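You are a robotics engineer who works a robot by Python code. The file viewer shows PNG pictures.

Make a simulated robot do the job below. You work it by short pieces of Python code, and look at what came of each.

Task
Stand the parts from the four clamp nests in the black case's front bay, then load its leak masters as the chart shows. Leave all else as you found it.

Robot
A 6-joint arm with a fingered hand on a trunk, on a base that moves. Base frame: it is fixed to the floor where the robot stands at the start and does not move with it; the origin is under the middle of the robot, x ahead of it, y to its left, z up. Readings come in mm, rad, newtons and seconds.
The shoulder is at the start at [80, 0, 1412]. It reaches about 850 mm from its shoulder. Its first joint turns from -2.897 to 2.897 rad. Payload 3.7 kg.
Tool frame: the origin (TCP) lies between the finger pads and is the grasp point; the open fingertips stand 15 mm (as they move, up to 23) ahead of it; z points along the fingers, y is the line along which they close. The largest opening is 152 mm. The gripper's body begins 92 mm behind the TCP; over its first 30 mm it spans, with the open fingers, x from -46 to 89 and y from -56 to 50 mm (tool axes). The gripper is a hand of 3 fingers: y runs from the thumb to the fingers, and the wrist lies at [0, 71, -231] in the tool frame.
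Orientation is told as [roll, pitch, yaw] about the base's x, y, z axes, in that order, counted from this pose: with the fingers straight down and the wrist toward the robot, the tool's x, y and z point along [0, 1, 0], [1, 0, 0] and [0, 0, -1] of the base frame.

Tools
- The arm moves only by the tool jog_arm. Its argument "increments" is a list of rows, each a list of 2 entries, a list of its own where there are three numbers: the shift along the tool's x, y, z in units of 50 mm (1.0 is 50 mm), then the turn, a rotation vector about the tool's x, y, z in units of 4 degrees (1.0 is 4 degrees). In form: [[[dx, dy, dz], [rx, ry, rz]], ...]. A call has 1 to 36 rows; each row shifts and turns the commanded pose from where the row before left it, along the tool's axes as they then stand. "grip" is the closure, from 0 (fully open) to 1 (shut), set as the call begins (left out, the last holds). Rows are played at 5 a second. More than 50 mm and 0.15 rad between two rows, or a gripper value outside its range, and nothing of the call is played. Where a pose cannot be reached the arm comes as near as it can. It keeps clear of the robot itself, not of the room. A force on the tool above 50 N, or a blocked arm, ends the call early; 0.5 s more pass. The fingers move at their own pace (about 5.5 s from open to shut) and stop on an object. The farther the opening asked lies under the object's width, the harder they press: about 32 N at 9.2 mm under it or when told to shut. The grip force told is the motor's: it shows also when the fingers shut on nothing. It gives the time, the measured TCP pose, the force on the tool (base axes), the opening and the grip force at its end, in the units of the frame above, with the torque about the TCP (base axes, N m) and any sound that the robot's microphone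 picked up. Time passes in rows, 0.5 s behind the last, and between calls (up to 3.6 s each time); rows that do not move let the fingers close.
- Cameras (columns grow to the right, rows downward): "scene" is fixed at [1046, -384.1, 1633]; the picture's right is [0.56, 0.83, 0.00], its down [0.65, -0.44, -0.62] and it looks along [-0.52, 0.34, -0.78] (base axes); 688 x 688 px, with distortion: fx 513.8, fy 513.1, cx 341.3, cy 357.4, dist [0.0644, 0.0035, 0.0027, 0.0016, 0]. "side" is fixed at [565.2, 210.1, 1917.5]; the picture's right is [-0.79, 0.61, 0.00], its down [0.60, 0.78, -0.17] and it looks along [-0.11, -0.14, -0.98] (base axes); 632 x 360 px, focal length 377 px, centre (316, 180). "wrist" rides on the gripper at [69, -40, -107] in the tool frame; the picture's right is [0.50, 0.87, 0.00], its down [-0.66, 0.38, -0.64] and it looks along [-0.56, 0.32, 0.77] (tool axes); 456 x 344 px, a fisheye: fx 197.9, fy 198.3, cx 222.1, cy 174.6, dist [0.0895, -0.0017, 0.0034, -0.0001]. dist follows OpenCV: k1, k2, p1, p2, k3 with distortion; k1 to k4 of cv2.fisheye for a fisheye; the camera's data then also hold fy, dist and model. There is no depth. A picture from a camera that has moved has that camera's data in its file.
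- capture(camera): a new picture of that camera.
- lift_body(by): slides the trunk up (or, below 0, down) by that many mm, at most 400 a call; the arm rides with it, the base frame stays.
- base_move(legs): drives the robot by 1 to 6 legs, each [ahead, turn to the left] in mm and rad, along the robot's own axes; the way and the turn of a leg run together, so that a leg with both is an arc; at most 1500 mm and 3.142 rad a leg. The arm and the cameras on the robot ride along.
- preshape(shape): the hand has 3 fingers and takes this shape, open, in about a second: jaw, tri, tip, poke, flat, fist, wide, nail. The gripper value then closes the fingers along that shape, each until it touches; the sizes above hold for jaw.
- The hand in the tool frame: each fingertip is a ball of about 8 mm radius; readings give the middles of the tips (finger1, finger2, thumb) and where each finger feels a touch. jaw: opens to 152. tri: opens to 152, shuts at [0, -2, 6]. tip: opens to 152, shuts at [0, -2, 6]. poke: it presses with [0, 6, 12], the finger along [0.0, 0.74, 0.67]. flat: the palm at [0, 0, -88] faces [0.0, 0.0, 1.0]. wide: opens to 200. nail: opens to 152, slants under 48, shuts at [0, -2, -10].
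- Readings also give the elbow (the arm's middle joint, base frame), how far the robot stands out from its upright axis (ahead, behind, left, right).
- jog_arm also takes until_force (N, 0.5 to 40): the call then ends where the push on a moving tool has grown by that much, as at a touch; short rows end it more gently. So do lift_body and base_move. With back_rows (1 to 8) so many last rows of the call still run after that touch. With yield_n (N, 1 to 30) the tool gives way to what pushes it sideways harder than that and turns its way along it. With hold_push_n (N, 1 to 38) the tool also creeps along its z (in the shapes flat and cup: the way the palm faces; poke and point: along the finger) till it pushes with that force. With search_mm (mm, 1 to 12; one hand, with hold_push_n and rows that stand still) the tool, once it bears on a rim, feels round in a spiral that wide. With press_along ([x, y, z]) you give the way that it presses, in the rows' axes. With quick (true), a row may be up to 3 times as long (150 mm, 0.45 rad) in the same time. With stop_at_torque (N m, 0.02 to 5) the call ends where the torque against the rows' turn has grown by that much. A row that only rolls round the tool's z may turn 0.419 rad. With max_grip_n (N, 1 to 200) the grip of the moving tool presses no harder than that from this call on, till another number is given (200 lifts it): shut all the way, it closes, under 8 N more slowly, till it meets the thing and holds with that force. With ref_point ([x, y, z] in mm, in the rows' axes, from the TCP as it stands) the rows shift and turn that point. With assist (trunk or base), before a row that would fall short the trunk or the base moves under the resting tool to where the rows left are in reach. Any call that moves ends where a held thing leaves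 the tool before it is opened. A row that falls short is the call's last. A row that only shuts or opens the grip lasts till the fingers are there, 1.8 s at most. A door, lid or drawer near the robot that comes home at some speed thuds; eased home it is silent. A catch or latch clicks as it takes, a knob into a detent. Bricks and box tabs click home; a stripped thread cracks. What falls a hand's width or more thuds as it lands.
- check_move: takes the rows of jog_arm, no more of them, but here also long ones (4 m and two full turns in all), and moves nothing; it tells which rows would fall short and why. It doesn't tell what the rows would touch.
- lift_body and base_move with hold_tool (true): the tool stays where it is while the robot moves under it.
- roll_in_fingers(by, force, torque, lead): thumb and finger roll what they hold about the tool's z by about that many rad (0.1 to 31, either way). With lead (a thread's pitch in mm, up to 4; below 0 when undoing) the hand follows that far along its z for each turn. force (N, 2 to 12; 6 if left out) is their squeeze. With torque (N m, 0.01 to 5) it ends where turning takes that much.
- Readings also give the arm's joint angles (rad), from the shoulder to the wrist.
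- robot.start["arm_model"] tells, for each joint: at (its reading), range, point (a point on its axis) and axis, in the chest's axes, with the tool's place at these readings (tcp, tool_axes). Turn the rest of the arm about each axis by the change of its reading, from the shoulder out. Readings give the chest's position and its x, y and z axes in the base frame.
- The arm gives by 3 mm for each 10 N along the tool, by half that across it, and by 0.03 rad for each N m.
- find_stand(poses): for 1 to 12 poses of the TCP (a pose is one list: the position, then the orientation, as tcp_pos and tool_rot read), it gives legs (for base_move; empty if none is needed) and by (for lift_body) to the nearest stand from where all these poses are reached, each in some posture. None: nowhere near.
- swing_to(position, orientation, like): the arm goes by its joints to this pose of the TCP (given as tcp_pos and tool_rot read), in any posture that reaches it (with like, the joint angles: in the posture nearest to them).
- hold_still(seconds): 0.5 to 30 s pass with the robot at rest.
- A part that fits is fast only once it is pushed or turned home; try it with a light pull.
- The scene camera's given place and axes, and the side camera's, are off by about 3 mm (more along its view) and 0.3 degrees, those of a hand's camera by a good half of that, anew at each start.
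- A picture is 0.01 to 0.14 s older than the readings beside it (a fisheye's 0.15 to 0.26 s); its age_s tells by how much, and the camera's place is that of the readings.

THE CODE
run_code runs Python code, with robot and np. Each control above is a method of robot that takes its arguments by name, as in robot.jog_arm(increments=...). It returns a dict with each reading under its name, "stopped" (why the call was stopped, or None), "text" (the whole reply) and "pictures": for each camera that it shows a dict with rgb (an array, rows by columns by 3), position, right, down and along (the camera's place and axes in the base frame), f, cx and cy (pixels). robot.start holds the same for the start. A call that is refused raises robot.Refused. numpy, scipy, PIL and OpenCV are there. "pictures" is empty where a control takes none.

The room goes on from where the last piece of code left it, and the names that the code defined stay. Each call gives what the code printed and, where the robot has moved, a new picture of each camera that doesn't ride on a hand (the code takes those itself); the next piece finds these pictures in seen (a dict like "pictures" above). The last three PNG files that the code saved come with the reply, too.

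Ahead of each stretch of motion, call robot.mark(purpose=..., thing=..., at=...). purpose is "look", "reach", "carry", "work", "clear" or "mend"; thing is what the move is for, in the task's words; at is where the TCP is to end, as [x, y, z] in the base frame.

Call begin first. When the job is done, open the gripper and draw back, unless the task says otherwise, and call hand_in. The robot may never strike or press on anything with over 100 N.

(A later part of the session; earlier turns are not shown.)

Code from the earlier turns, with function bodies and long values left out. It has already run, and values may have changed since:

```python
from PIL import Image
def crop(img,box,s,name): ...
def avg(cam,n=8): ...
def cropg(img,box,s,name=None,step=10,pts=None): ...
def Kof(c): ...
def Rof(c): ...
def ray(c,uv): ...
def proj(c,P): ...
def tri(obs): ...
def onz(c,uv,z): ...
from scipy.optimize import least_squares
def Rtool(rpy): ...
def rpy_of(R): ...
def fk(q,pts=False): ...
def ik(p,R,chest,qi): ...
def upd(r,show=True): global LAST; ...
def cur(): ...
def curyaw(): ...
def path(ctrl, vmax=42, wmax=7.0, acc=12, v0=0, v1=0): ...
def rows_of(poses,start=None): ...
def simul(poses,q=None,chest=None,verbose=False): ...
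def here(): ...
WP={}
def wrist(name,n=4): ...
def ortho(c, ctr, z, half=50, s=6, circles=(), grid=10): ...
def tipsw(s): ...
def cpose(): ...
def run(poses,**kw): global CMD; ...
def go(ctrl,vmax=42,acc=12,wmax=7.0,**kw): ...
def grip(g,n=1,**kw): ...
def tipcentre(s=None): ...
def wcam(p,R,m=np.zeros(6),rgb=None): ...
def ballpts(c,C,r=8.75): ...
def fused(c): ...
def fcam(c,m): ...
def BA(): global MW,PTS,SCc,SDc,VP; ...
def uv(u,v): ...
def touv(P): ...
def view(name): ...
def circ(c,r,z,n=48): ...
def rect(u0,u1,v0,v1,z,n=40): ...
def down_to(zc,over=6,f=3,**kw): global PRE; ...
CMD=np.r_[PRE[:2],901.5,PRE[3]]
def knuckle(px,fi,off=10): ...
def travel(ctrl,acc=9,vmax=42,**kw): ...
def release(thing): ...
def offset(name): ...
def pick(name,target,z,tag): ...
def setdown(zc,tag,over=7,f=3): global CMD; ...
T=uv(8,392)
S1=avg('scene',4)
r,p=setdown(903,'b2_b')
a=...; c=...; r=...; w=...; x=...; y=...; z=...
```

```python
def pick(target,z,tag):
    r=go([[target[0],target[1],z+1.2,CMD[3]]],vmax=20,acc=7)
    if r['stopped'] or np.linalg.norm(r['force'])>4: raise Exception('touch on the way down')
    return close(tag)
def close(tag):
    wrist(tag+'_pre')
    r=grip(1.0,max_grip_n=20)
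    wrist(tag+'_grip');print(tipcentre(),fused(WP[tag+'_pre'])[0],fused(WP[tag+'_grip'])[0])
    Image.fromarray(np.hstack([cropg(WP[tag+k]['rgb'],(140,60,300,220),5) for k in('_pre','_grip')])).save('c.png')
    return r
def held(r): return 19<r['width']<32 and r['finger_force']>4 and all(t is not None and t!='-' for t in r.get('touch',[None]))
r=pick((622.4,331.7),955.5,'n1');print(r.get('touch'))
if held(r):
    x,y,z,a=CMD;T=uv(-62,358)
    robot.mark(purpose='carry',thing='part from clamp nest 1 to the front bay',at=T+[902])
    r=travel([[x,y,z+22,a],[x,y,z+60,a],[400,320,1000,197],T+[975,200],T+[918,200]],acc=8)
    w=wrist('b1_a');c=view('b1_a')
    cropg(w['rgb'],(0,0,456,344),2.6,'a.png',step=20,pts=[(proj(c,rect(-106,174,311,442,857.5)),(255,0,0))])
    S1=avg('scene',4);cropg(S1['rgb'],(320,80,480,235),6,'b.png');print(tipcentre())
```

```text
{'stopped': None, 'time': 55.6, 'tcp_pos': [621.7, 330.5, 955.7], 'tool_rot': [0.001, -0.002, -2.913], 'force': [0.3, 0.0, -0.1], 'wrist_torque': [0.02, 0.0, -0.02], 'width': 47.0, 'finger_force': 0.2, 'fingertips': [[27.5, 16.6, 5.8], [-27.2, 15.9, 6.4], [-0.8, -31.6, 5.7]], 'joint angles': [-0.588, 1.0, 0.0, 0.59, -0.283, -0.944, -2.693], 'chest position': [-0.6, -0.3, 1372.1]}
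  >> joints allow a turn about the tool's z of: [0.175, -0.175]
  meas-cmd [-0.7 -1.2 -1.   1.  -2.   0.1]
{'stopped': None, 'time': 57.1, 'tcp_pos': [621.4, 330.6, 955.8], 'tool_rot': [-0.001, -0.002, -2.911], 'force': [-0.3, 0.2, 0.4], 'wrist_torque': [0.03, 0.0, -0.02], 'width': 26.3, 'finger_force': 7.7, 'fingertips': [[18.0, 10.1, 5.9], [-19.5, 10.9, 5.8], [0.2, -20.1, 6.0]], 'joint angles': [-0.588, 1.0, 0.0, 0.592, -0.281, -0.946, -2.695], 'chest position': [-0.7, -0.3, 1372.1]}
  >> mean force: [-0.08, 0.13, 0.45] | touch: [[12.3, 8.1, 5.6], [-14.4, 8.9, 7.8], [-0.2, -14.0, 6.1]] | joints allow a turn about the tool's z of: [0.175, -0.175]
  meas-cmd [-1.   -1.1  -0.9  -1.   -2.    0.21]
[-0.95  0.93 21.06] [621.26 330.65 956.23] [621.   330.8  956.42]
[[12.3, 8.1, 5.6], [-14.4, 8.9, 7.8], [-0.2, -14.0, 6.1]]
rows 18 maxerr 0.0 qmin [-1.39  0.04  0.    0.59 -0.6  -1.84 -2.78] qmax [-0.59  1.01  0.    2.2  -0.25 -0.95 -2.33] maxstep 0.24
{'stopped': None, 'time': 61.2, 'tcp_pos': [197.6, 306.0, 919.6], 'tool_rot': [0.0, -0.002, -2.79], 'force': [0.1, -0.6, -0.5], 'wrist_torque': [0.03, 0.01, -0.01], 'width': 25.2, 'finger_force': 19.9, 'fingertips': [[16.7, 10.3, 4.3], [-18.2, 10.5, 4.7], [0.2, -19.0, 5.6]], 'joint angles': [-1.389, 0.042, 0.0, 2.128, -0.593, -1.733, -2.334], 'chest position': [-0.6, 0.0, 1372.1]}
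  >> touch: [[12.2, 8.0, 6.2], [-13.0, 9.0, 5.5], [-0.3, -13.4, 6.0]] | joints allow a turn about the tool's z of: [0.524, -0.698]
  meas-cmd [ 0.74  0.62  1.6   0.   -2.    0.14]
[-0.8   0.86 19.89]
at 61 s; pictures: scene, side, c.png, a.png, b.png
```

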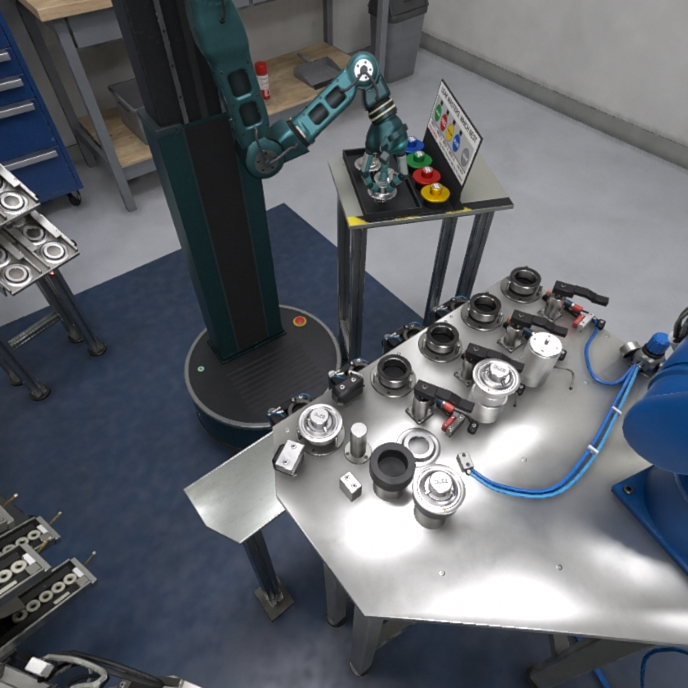

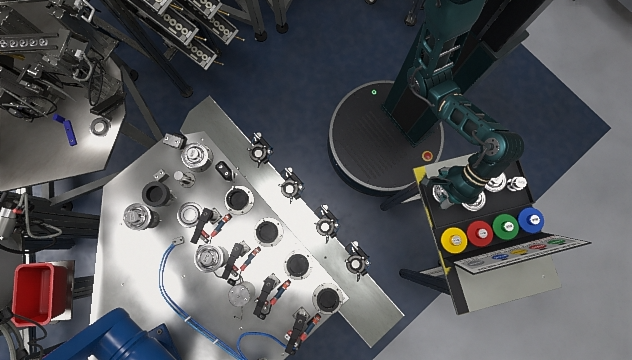

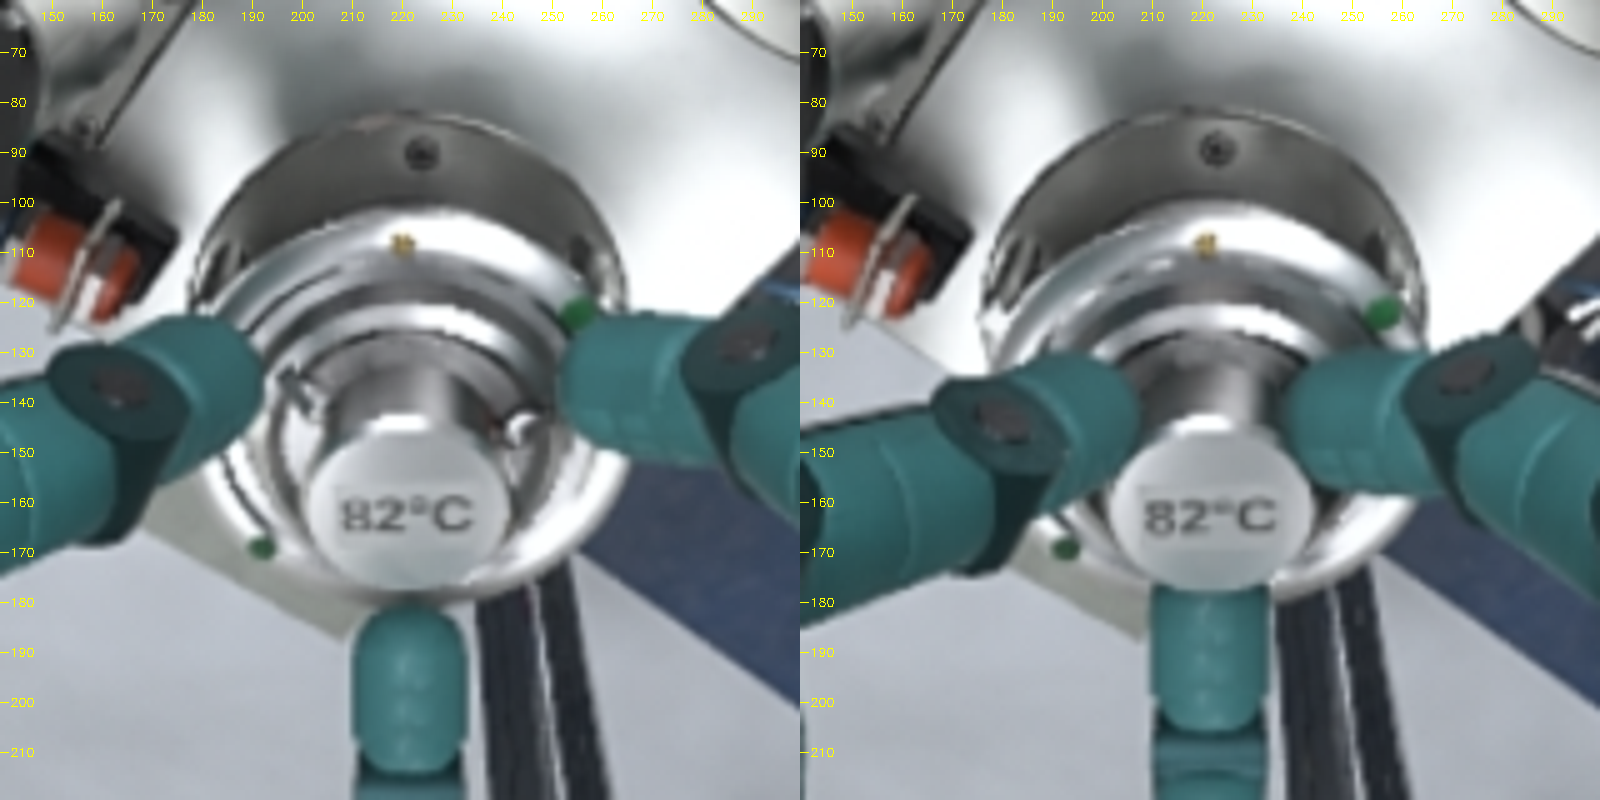

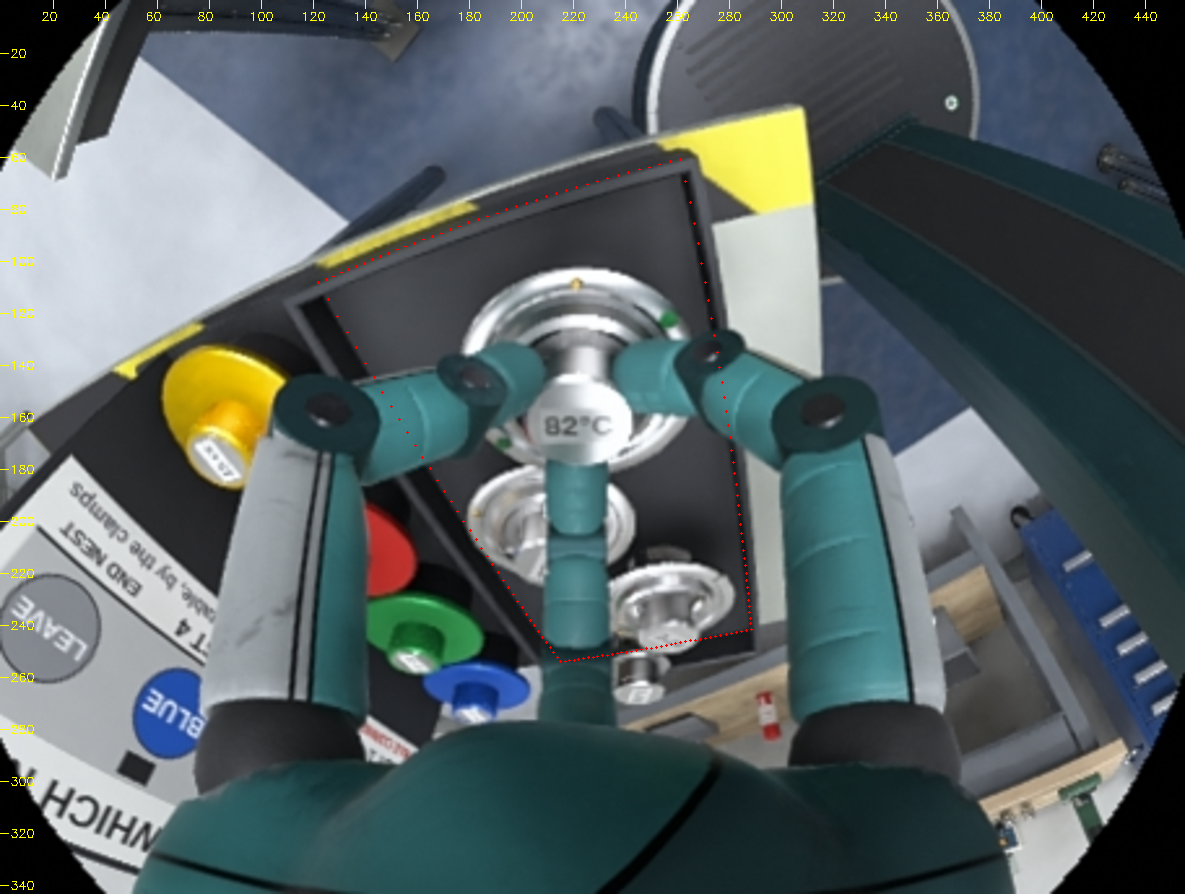

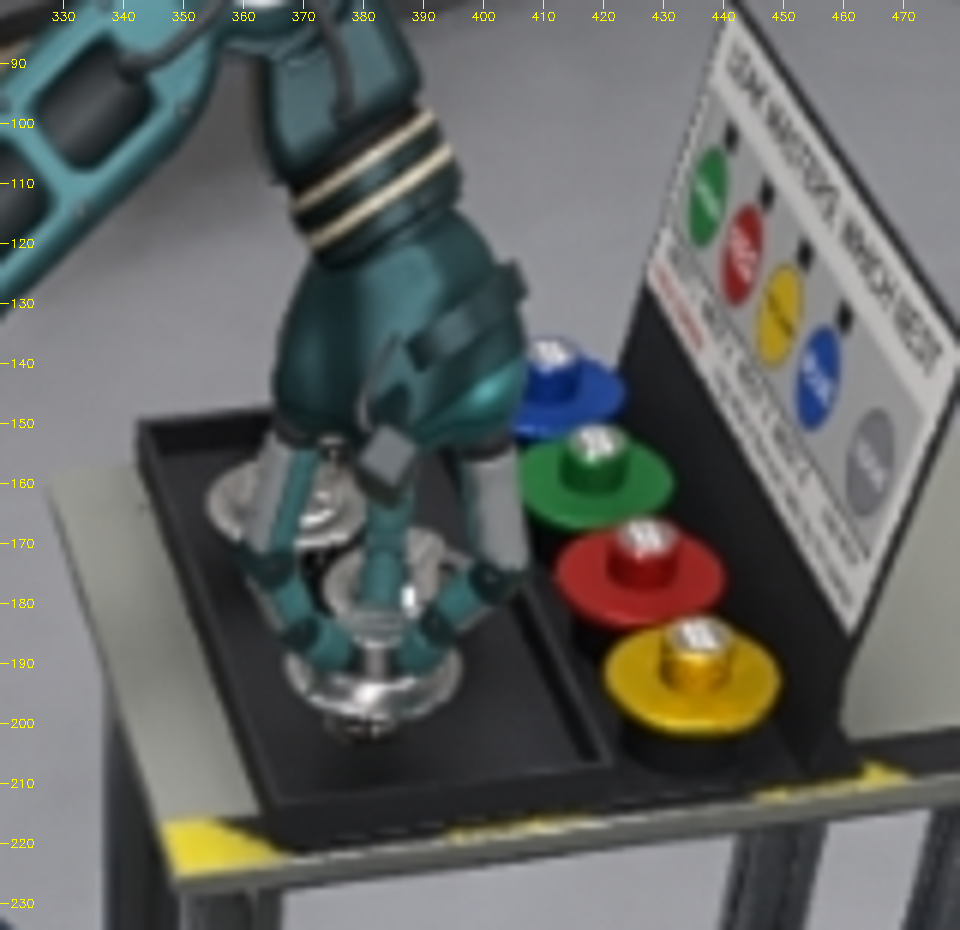

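```python
r,p=setdown(903,'b1_b')
if r['stopped'] and abs(p[2]-902.3)<2.5:
    r=release('part from clamp nest 1'); wrist('b1_c')
SE=dict(SCc,rgb=avg('scene',8)['rgb']);DE=dict(SDc,rgb=avg('side',8)['rgb'])
Image.fromarray(np.vstack([np.hstack([ortho(c,PTS[k],932.5,44.5,4.5,(20,29)) for k in('k1','k2','k3','k4')]) for c in (SE,DE)]+[np.hstack([ortho(view(v),PTS[k],905,44.5,4.5,(40,)) for k,v in(('k1','n1_pre'),('k2','n2_pre'),('k3','n3_pre'),('k4','n4_c'))])])).save('a.png')
sel={'Y':('b2_a','b2_b','b1_a'),'R':('b3_a','b2_a','b2_b'),'G':('b4_a','b4_b','b3_a'),'B':('b4_a','b4_b','b2_a')}
Image.fromarray(np.hstack([np.vstack([ortho(view(v),PTS[k],903.7,25,7,(11.5,14),grid=5) for v in sel[k]]) for k in 'YRGB'])).save('b.png')
Image.fromarray(np.hstack([np.vstack([ortho(view(v),PTS[k],886,44,4,(35,),grid=5) for v in sel[k]]) for k in 'YRGB'])).save('c.png')
```

```text
{'stopped': "stopped in row 7: the force on the tool changed by as much as was asked; the commanded pose now lies on the row's line, as far along as the tool got", 'time': 63.1, 'tcp_pos': [196.3, 306.1, 902.8], 'tool_rot': [-0.002, -0.002, -2.79], 'force': [-0.1, 0.4, 0.8], 'wrist_torque': [0.03, -0.05, -0.01], 'width': 25.3, 'finger_force': 19.7, 'fingertips': [[16.7, 10.3, 4.3], [-18.2, 10.5, 4.7], [0.4, -17.9, 6.0]], 'joint angles': [-1.391, 0.019, 0.0, 2.08, -0.59, -1.677, -2.293], 'chest position': [-0.8, -0.4, 1372.0]}
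  >> touch: [[12.8, 7.6, 5.3], [-13.6, 8.8, 6.0], [-0.1, -13.7, 5.6]] | joints allow a turn about the tool's z of: [0.524, -0.698] | stopped in row 7: the force on the tool changed by as much as was asked; the commanded pose now lies on the row's line, as far along as the tool got
STOPPED stopped in row 7: the force on the tool changed by as much as was asked; the commanded pose now lies on the row's line, as far along as the tool got
touch at [196.22 305.38 902.51]
{'stopped': None, 'time': 64.5, 'tcp_pos': [196.4, 306.2, 902.6], 'tool_rot': [-0.002, -0.002, -2.79], 'force': [-0.1, 0.6, 0.1], 'wrist_torque': [0.0, -0.01, 0.03], 'width': 46.7, 'finger_force': 0.1, 'fingertips': [[27.8, 16.5, 5.7], [-28.6, 16.1, 5.9], [-0.1, -30.7, 6.1]], 'joint angles': [-1.391, 0.019, 0.0, 2.08, -0.588, -1.677, -2.292], 'chest position': [-0.7, -0.3, 1372.1]}
  >> mean force: [-0.24, -0.01, 0.58] | joints allow a turn about the tool's z of: [0.524, -0.698]
  meas-cmd [-0.46  0.82 -0.41 -2.   -2.    0.14]
at 64 s; pictures: scene, side, a.png, b.png, c.png
```

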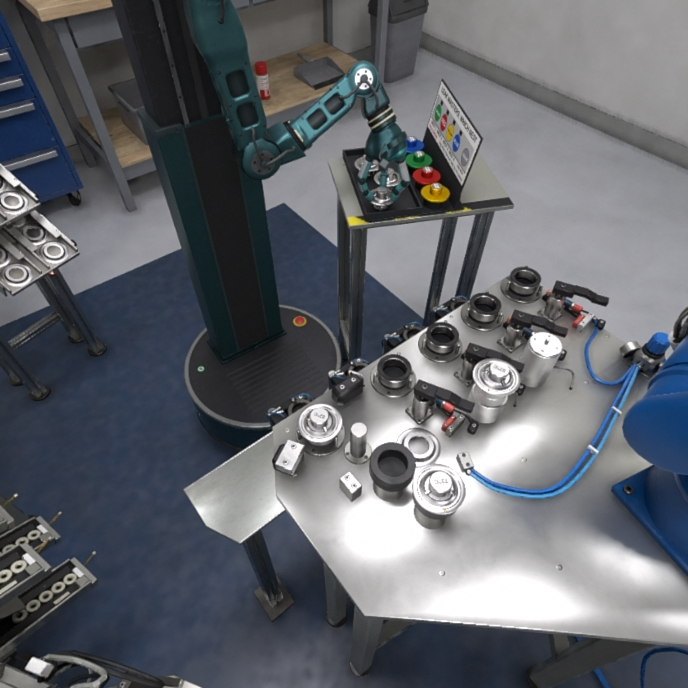

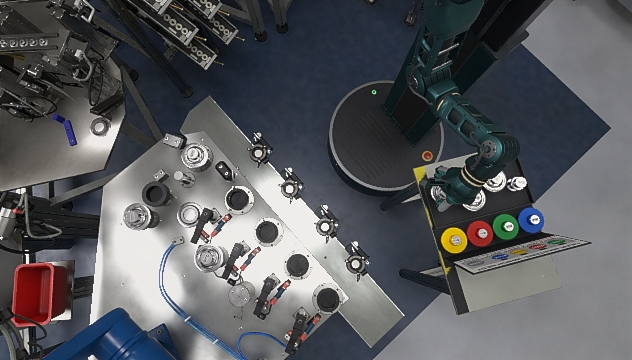

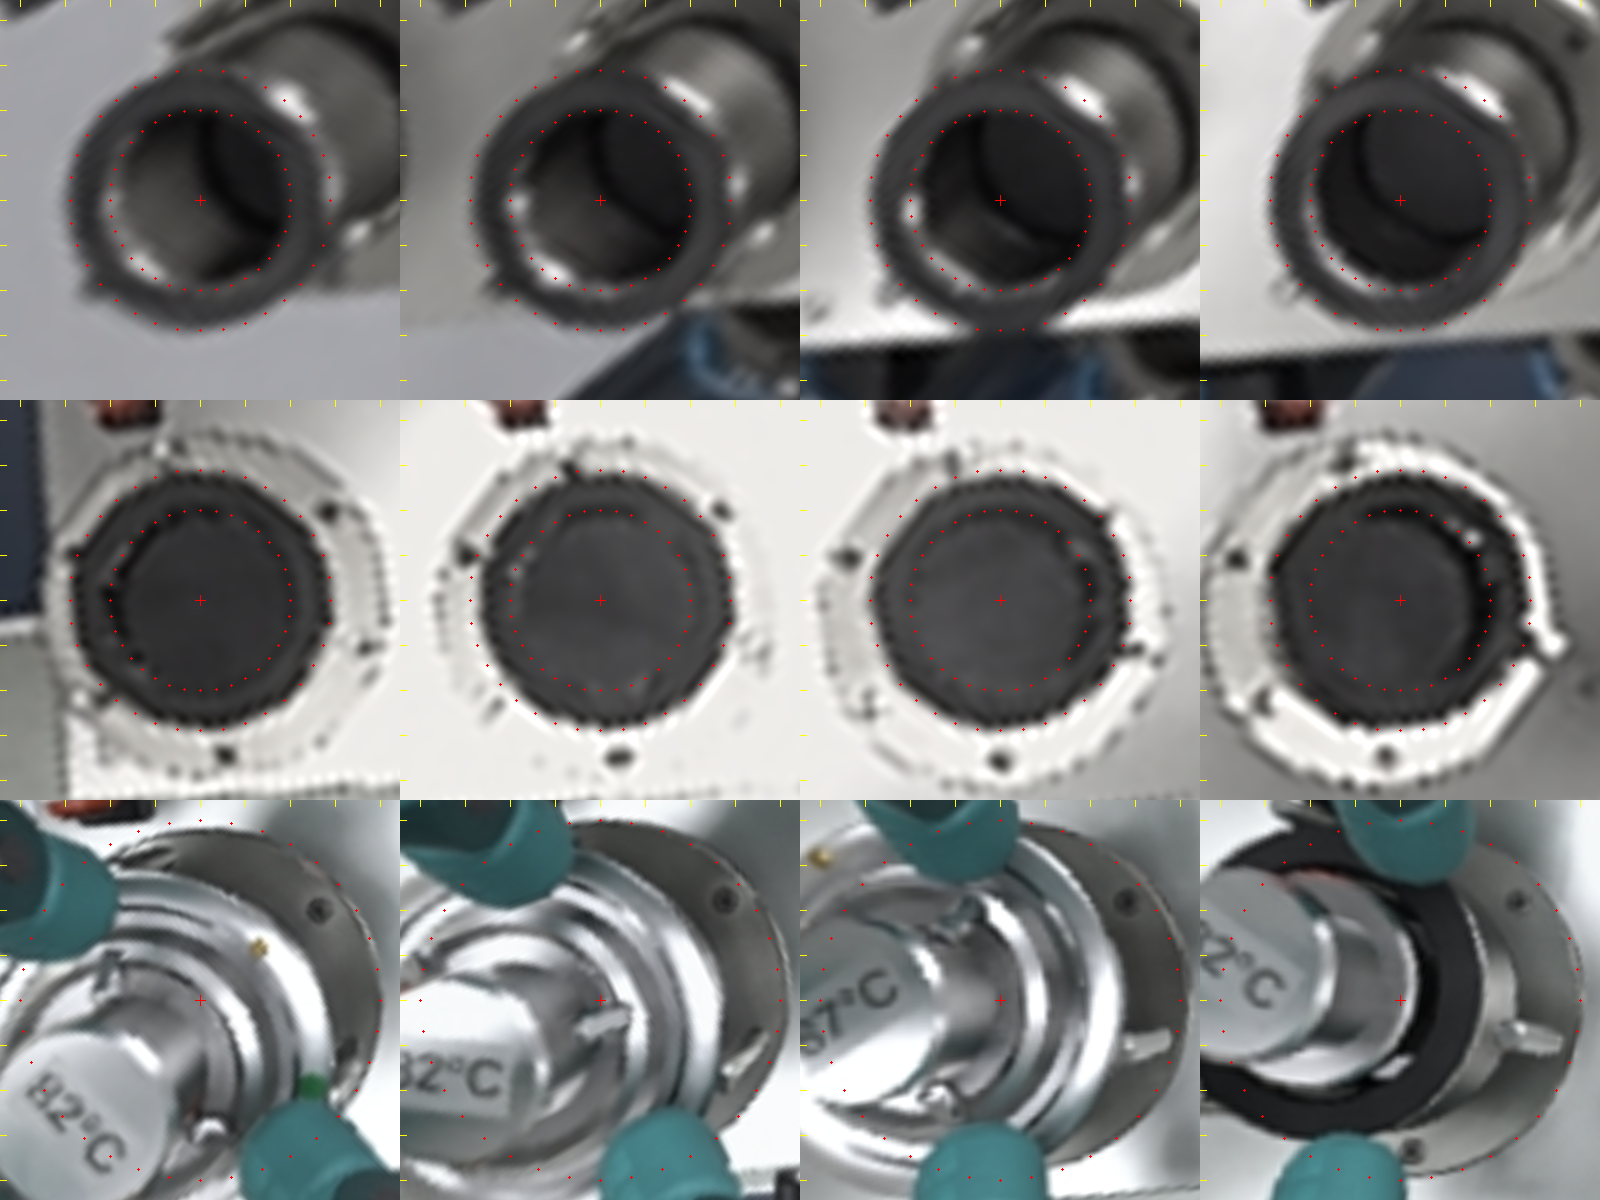

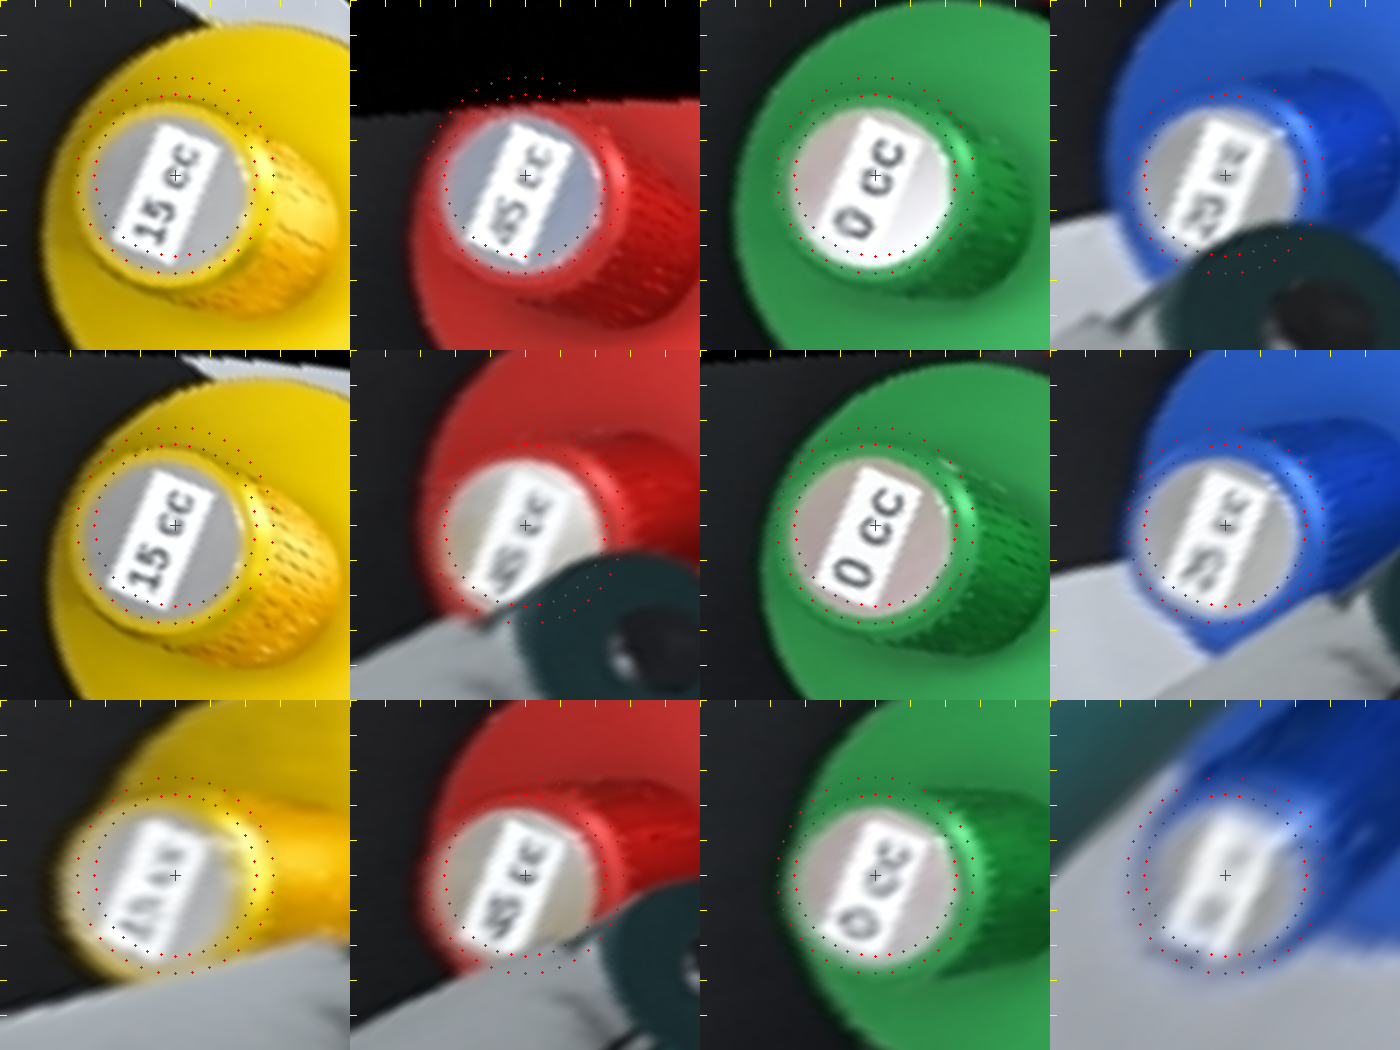

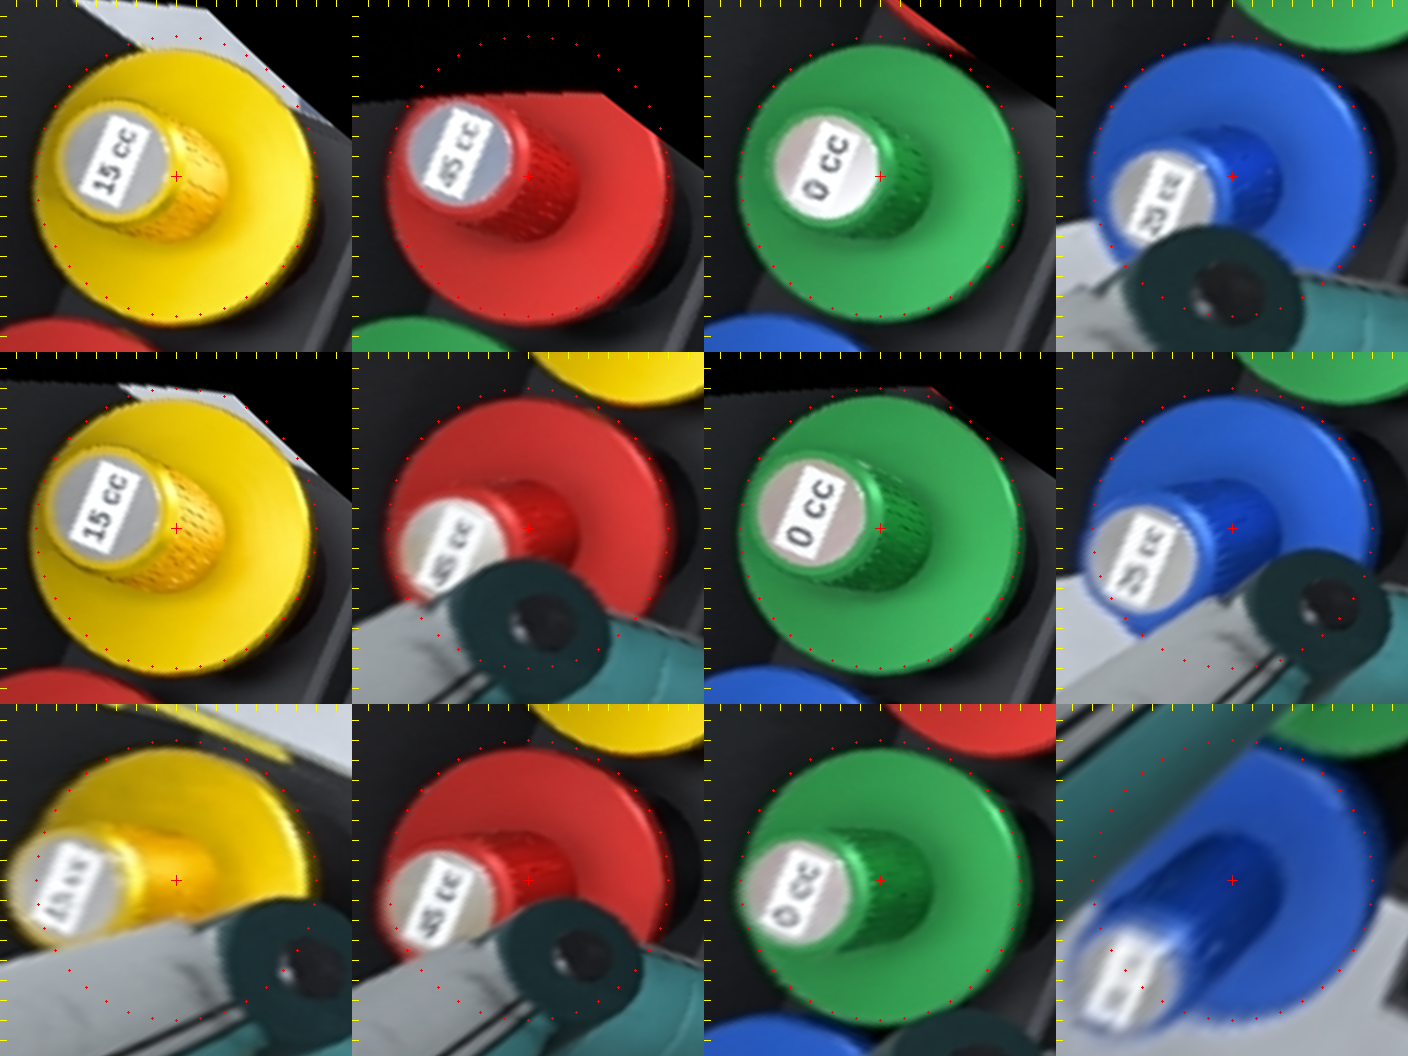

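```python
M={'Y':(258.2,420.0),'R':(190.4,448.6),'G':(122.6,477.6),'B':(55.1,506.0)}
N={1:(620.7,332.2),2:(632.6,217.0),3:(644.6,101.6),4:(656.6,-14.1)}
def lidgap(P,knuck=60):
    # least gap between lid and knuckles / palm / camera / held flange along a path
    g=[]
    for x,y,z,a in P:
        for az,rad,h,rr in [(a+60,knuck,46,11),(a-60,knuck,46,11),(a+180,knuck,46,11),(a+60,45,95,14),(a-60,45,95,14),(a+180,45,95,14),(0,0,110,46),(a+120,80,115,22),(0,0,-18,35)]:
            Q=np.array([x+rad*np.cos(np.radians(az)),y+rad*np.sin(np.radians(az)),z+h]);u,v,zz=touv(Q)
            du=max(-108-u,u-182,0);dz=max(zz-1034,0);vl=538+(min(zz,1034)-917)*0.2
            g.append(np.linalg.norm([du,dz,vl-v])-rr)
    return min(g)
x,y,z,a=CMD;K=M['Y']
ctrl=[[x,y,z+15,a],[x,y,z+42,a],[K[0],K[1],947,188],[K[0],K[1],920,188],[K[0],K[1],903.7,188]]
P=path([CMD]+ctrl,acc=6,vmax=30);print(P,lidgap(P))
robot.mark(purpose='reach',thing='yellow leak master',at=[K[0],K[1],903])
r=travel(ctrl,acc=6,vmax=30)
if not r['stopped'] and np.linalg.norm(r['force'])<3:
    r=close('Y')
S1=avg('scene',4);cropg(S1['rgb'],(340,70,500,235),6,'b.png')
```

```text
[[196.86 305.38 906.04 200.  ]
 [196.86 305.38 914.55 200.  ]
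 [196.86 305.38 928.54 200.  ]
 [202.66 316.22 940.89 198.86]
 [214.27 337.92 944.76 196.59]
 [227.75 363.1  946.01 193.96]
 [241.23 388.29 945.56 191.32]
 [252.88 410.07 942.23 189.04]
 [258.2  420.   929.26 188.  ]
 [258.2  420.   915.26 188.  ]
 [258.2  420.   906.74 188.  ]
 [258.2  420.   903.7  188.  ]] 9.26458582437698
rows 12 maxerr 0.0 qmin [-1.39  0.02  0.    1.53 -0.64 -1.8  -2.37] qmax [-1.31  0.43  0.    2.15 -0.59 -1.61 -2.11] maxstep 0.13
{'stopped': None, 'time': 67.4, 'tcp_pos': [258.8, 418.9, 903.5], 'tool_rot': [0.001, 0.004, -2.999], 'force': [-0.2, -0.6, 1.3], 'wrist_torque': [0.01, 0.0, -0.01], 'width': 46.2, 'finger_force': 0.1, 'fingertips': [[27.8, 16.5, 5.7], [-28.4, 16.1, 6.8], [0.6, -31.6, 5.5]], 'joint angles': [-1.312, 0.401, 0.0, 1.543, -0.637, -1.614, -2.11], 'chest position': [-0.7, -0.2, 1372.1]}
  >> joints allow a turn about the tool's z of: [0.698, -0.873]
  meas-cmd [ 0.6  -1.1  -0.2   1.    4.    0.17]
{'stopped': None, 'time': 68.9, 'tcp_pos': [258.9, 419.1, 903.1], 'tool_rot': [-0.003, 0.004, -2.996], 'force': [0.3, 0.2, 0.5], 'wrist_torque': [0.0, 0.0, 0.0], 'width': 24.1, 'finger_force': 13.7, 'fingertips': [[14.3, 8.8, 5.6], [-18.1, 10.4, 6.2], [-0.7, -20.9, 6.1]], 'joint angles': [-1.312, 0.401, 0.0, 1.543, -0.637, -1.613, -2.11], 'chest position': [-0.6, 0.0, 1372.1]}
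  >> mean force: [0.18, 0.27, 0.13] | touch: [[10.0, 6.3, 5.8], [-13.2, 7.1, 5.7], [0.0, -14.9, 5.3]] | joints allow a turn about the tool's z of: [0.698, -0.873]
  meas-cmd [ 0.7  -0.9  -0.6  -3.    4.    0.34]
[-2.44 -1.38 19.6 ] [258.7  418.59 903.62] [258.77 418.8  903.36]
at 69 s; pictures: scene, side, c.png, b.png
```

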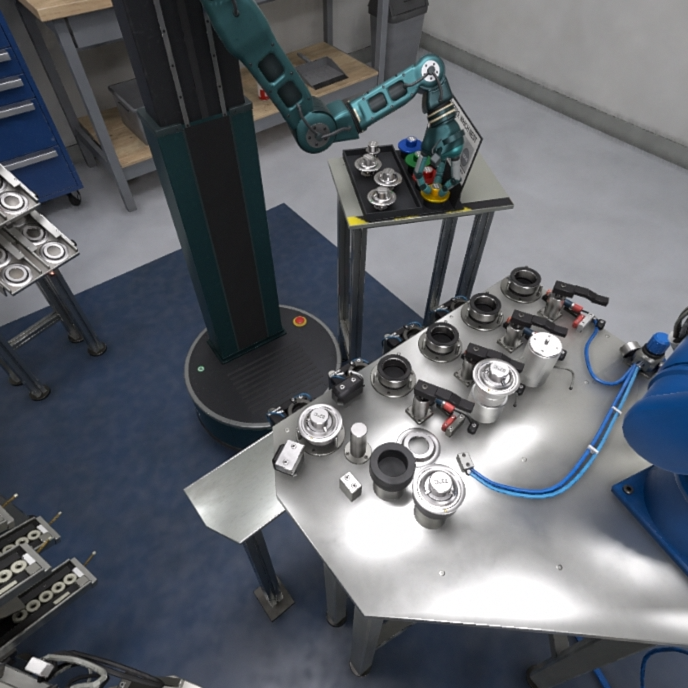

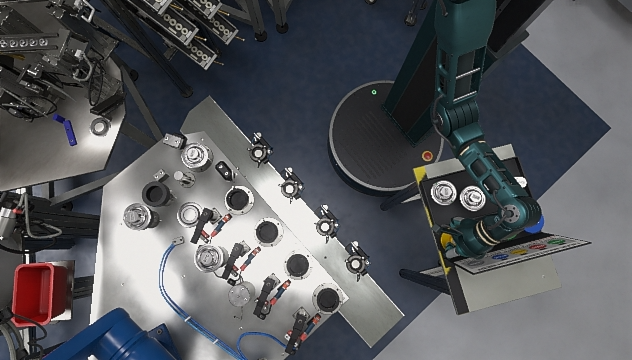

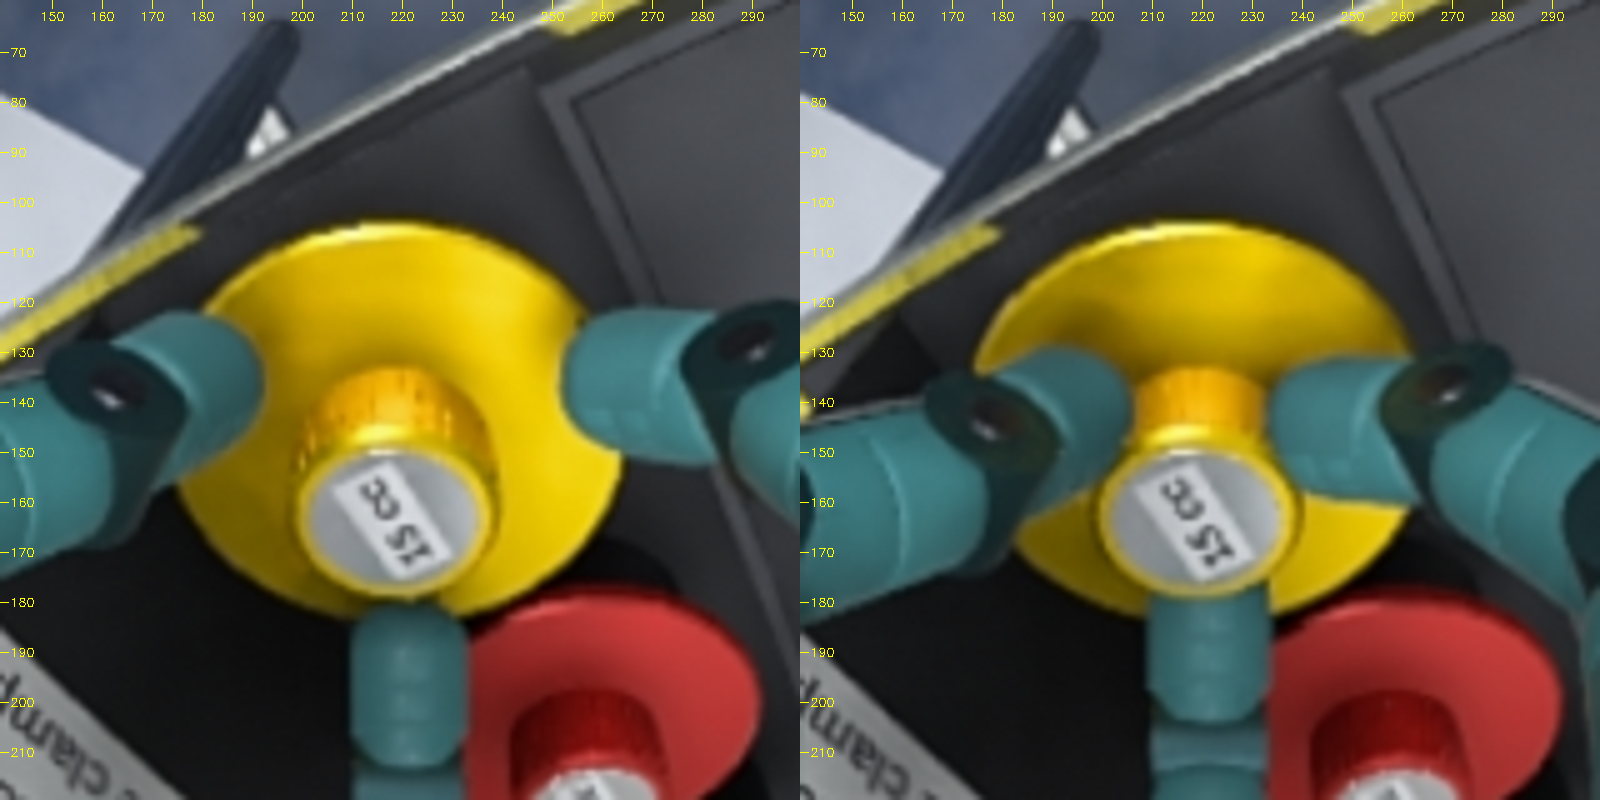

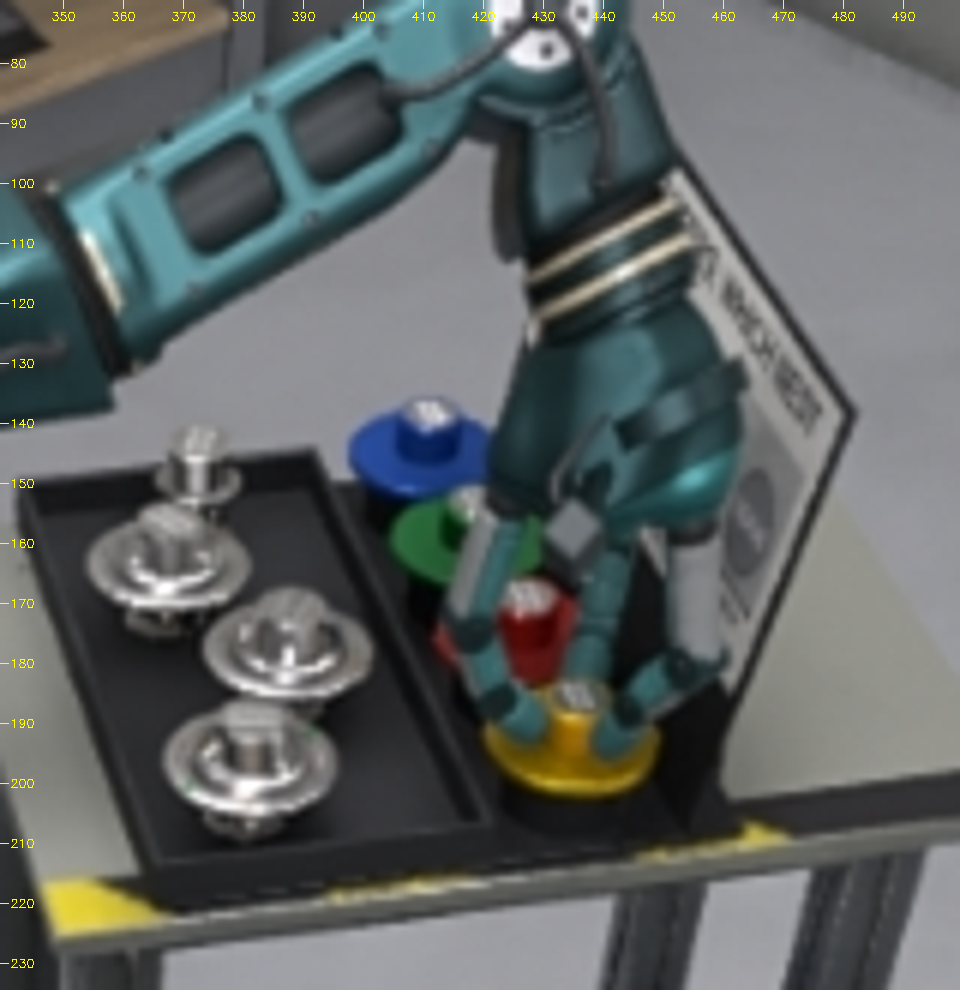

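```python
from scipy.ndimage import map_coordinates
def inhand(name,ztop,show=False):
    # centre of the grey cap of the held master in the tool frame, from its colour edge
    img=WP[name]['rgb'].astype(float);sat=(img.max(2)-img.min(2))/(img.max(2)+20)
    ct=wcam(np.zeros(3),np.eye(3),MW);c=np.zeros(2)
    for it in range(3):
        E=[]
        for t in np.linspace(0,2*np.pi,48,endpoint=False):
            rr=np.linspace(6,17,56);Q=np.c_[c[0]+rr*np.cos(t),c[1]+rr*np.sin(t),np.full(56,ztop)];u=proj(ct,Q)
            s=map_coordinates(sat,[u[:,1],u[:,0]],order=1);k=np.argmax(s>0.3)
            if k>0:E.append(Q[k,:2])
        E=np.array(E);s=least_squares(lambda x:np.hypot(*(E-x[:2]).T)-x[2],[*c,11.5],loss='soft_l1',f_scale=0.3);c=s.x[:2]
    print('in hand',s.x,len(E));return c
def carry_master(key,nest,yaw,name,mid):
    global OFF
    p,R=fused(WP[key+'_grip']);OFF=inhand(key+'_grip',p[2]-904);print('master was at',p+R@np.r_[OFF,0])
    x,y,z,a=CMD;T=list(np.array(N[nest])-(Rtool([0,0,np.radians(yaw)])@np.r_[OFF,0])[:2]+[0.5,0])
    ctrl=[[x,y,z+18,a],[x,y,z+52,a]]+mid+[T+[1025,yaw],T+[1003,yaw],T+[988,yaw]]
    P=path([CMD]+ctrl,acc=7);print('lid gap',lidgap(P,52))
    robot.mark(purpose='carry',thing=name+' leak master to clamp nest %d'%nest,at=[float(T[0]),float(T[1]),954])
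    r=travel(ctrl,acc=7)
    w=wrist(key+'_hov');c=view(key+'_hov');p2,R=fused(w);o=inhand(key+'_hov',p[2]-904);mc=p2+R@np.r_[o,0];print('master at',mc,'nest',N[nest])
    A=cropg(c['rgb'],(160,55,280,190),6,pts=[(proj(c,circ(N[nest],40,905.5)),(255,0,0)),(proj(c,circ(mc,35,886+p2[2]-p[2])),(255,0,255)),(proj(c,circ(N[nest],28.5,932.5)),(0,255,255)),(proj(c,[N[nest][0]+21.4,N[nest][1]-27,906]),(0,255,0))])
    S1=avg('scene',6);u=proj(SCc,[*N[nest],945])[0].astype(int)
    B=cropg(S1['rgb'],(u[0]-36,u[1]-45,u[0]+36,u[1]+36),10,pts=[(proj(SCc,circ(N[nest],28.5,932.5)),(0,255,255)),(proj(SCc,circ(mc,35,886+p2[2]-p[2])),(255,0,255))])
    Image.fromarray(np.hstack([A,B])).save('a.png')
    return r
r=carry_master('Y',3,158,'yellow',[[300,345,1000,186],[500,205,1022,170]])
```

```text
in hand [-2.23 -0.46 11.38] 48
master was at [258.91 421.07 903.37]
lid gap 10.050548983032456
rows 20 maxerr 0.0 qmin [-1.31  0.39  0.    1.22 -0.64 -1.88 -2.64] qmax [-0.25  0.78  0.    1.99 -0.39 -1.39 -2.11] maxstep 0.12
{'stopped': None, 'time': 73.4, 'tcp_pos': [644.5, 99.9, 988.2], 'tool_rot': [0.001, 0.002, 2.761], 'force': [-0.3, -0.1, -0.7], 'wrist_torque': [-0.01, 0.01, 0.01], 'width': 24.0, 'finger_force': 20.2, 'fingertips': [[14.3, 8.8, 5.6], [-18.1, 10.4, 6.2], [-0.1, -20.4, 5.5]], 'joint angles': [-0.25, 0.759, 0.0, 1.213, -0.396, -1.391, -2.559], 'chest position': [0.3, 0.0, 1371.5]}
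  >> touch: [[10.5, 6.3, 5.7], [-12.8, 6.8, 6.1], [-0.1, -15.0, 6.5]] | joints allow a turn about the tool's z of: [1.047, -0.349]
  meas-cmd [0.66 0.19 0.2  1.   2.   0.19]
in hand [-2.5  -0.22 11.66] 48
master at [645.5  102.79 988.33] nest (644.6, 101.6)
at 73 s; pictures: scene, side, a.png
```

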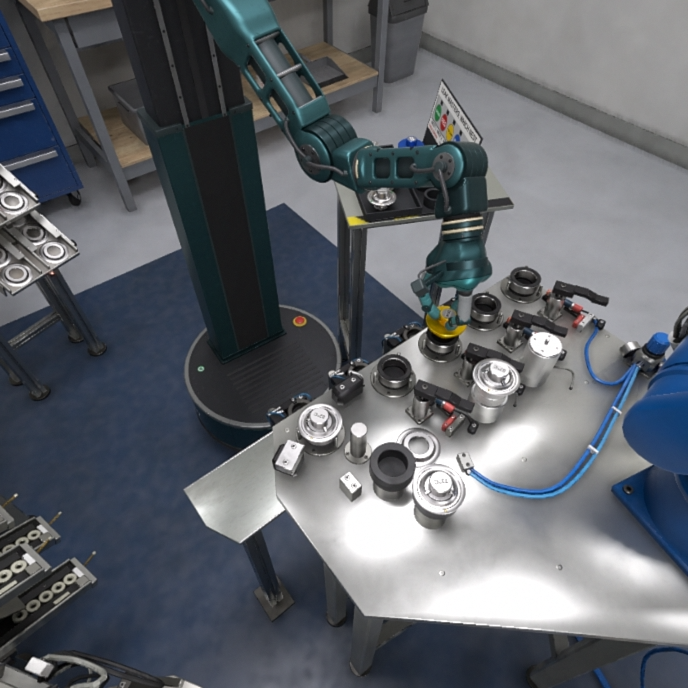

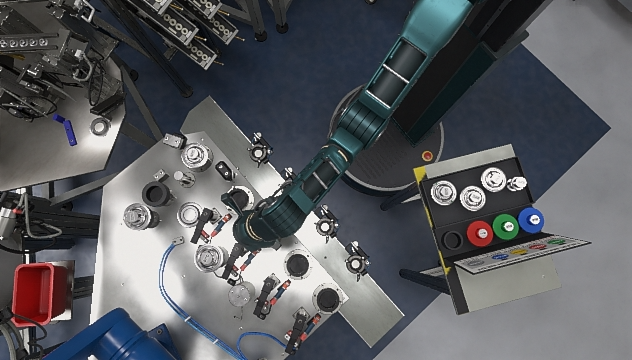

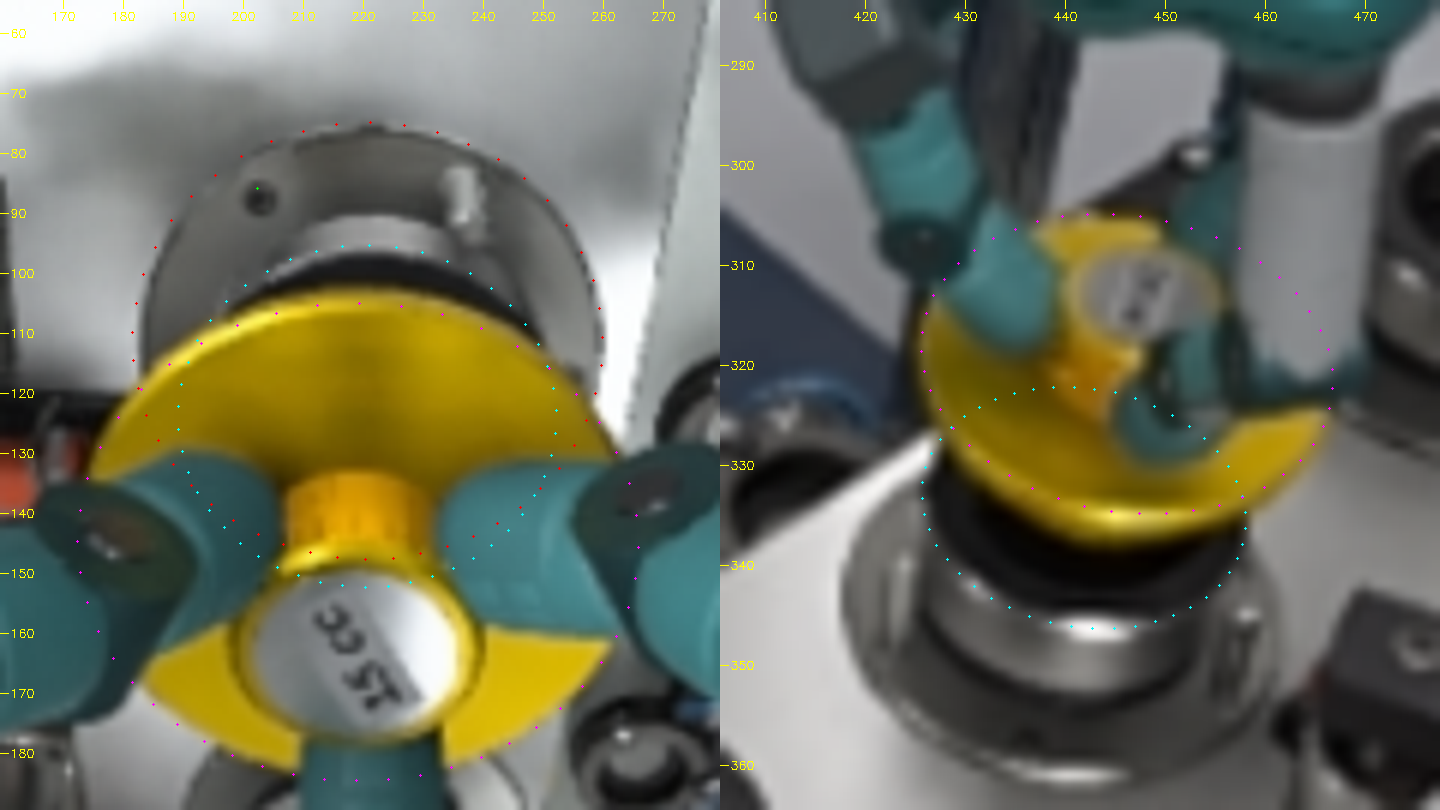

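```python
def seat(key,nest,d=(0,0),f=5):
    global CMD,PRE
    zs=[];z=CMD[2];X=CMD[:2]+np.array(d)
    while z>946:
        z-=5 if z-5>957 else 2
        zs.append([X[0],X[1],z,CMD[3]])
    PRE=np.r_[X,CMD[2:]]
    r=run(zs,until_force=f);w=wrist(key+'_seat');p=fused(w)[0];print('stop at',p)
    if r['stopped']: CMD=np.r_[X,p[2]+0.7,PRE[3]]
    show_nest(key+'_seat',nest)
    return r,p
def show_nest(name,nest,fn='a.png'):
    c=view(name)
    A=cropg(c['rgb'],(160,65,280,200),6,pts=[(proj(c,circ(N[nest],40,905.5)),(255,0,0)),(proj(c,circ(N[nest],35,936.5)),(255,0,255))])
    S1=avg('scene',6);u=proj(SCc,[*N[nest],945])[0].astype(int)
    B=cropg(S1['rgb'],(u[0]-36,u[1]-45,u[0]+36,u[1]+36),10,pts=[(proj(SCc,circ(N[nest],35,936.5)),(255,0,255))])
    Image.fromarray(np.hstack([A,B])).save(fn)
r,p=seat('Y',3,(-1,0))
```

```text
{'stopped': "stopped in row 10: the force on the tool changed by as much as was asked; the commanded pose now lies on the row's line, as far along as the tool got", 'time': 75.8, 'tcp_pos': [642.8, 99.6, 955.4], 'tool_rot': [-0.001, 0.002, 2.761], 'force': [0.3, -0.1, 0.7], 'wrist_torque': [-0.02, 0.0, -0.01], 'width': 23.8, 'finger_force': 19.6, 'fingertips': [[14.3, 8.8, 5.6], [-18.1, 10.4, 6.2], [-0.1, -20.4, 5.5]], 'joint angles': [-0.25, 0.728, 0.0, 1.152, -0.405, -1.302, -2.52], 'chest position': [-0.2, -0.1, 1371.4]}
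  >> touch: [[9.4, 6.5, 5.7], [-12.7, 7.0, 6.0], [0.3, -15.1, 5.6]] | joints allow a turn about the tool's z of: [1.047, -0.349] | stopped in row 10: the force on the tool changed by as much as was asked; the commanded pose now lies on the row's line, as far along as the tool got
STOPPED stopped in row 10: the force on the tool changed by as much as was asked; the commanded pose now lies on the row's line, as far along as the tool got
stop at [643.13 100.07 955.84]
at 76 s; pictures: scene, side, a.png
```

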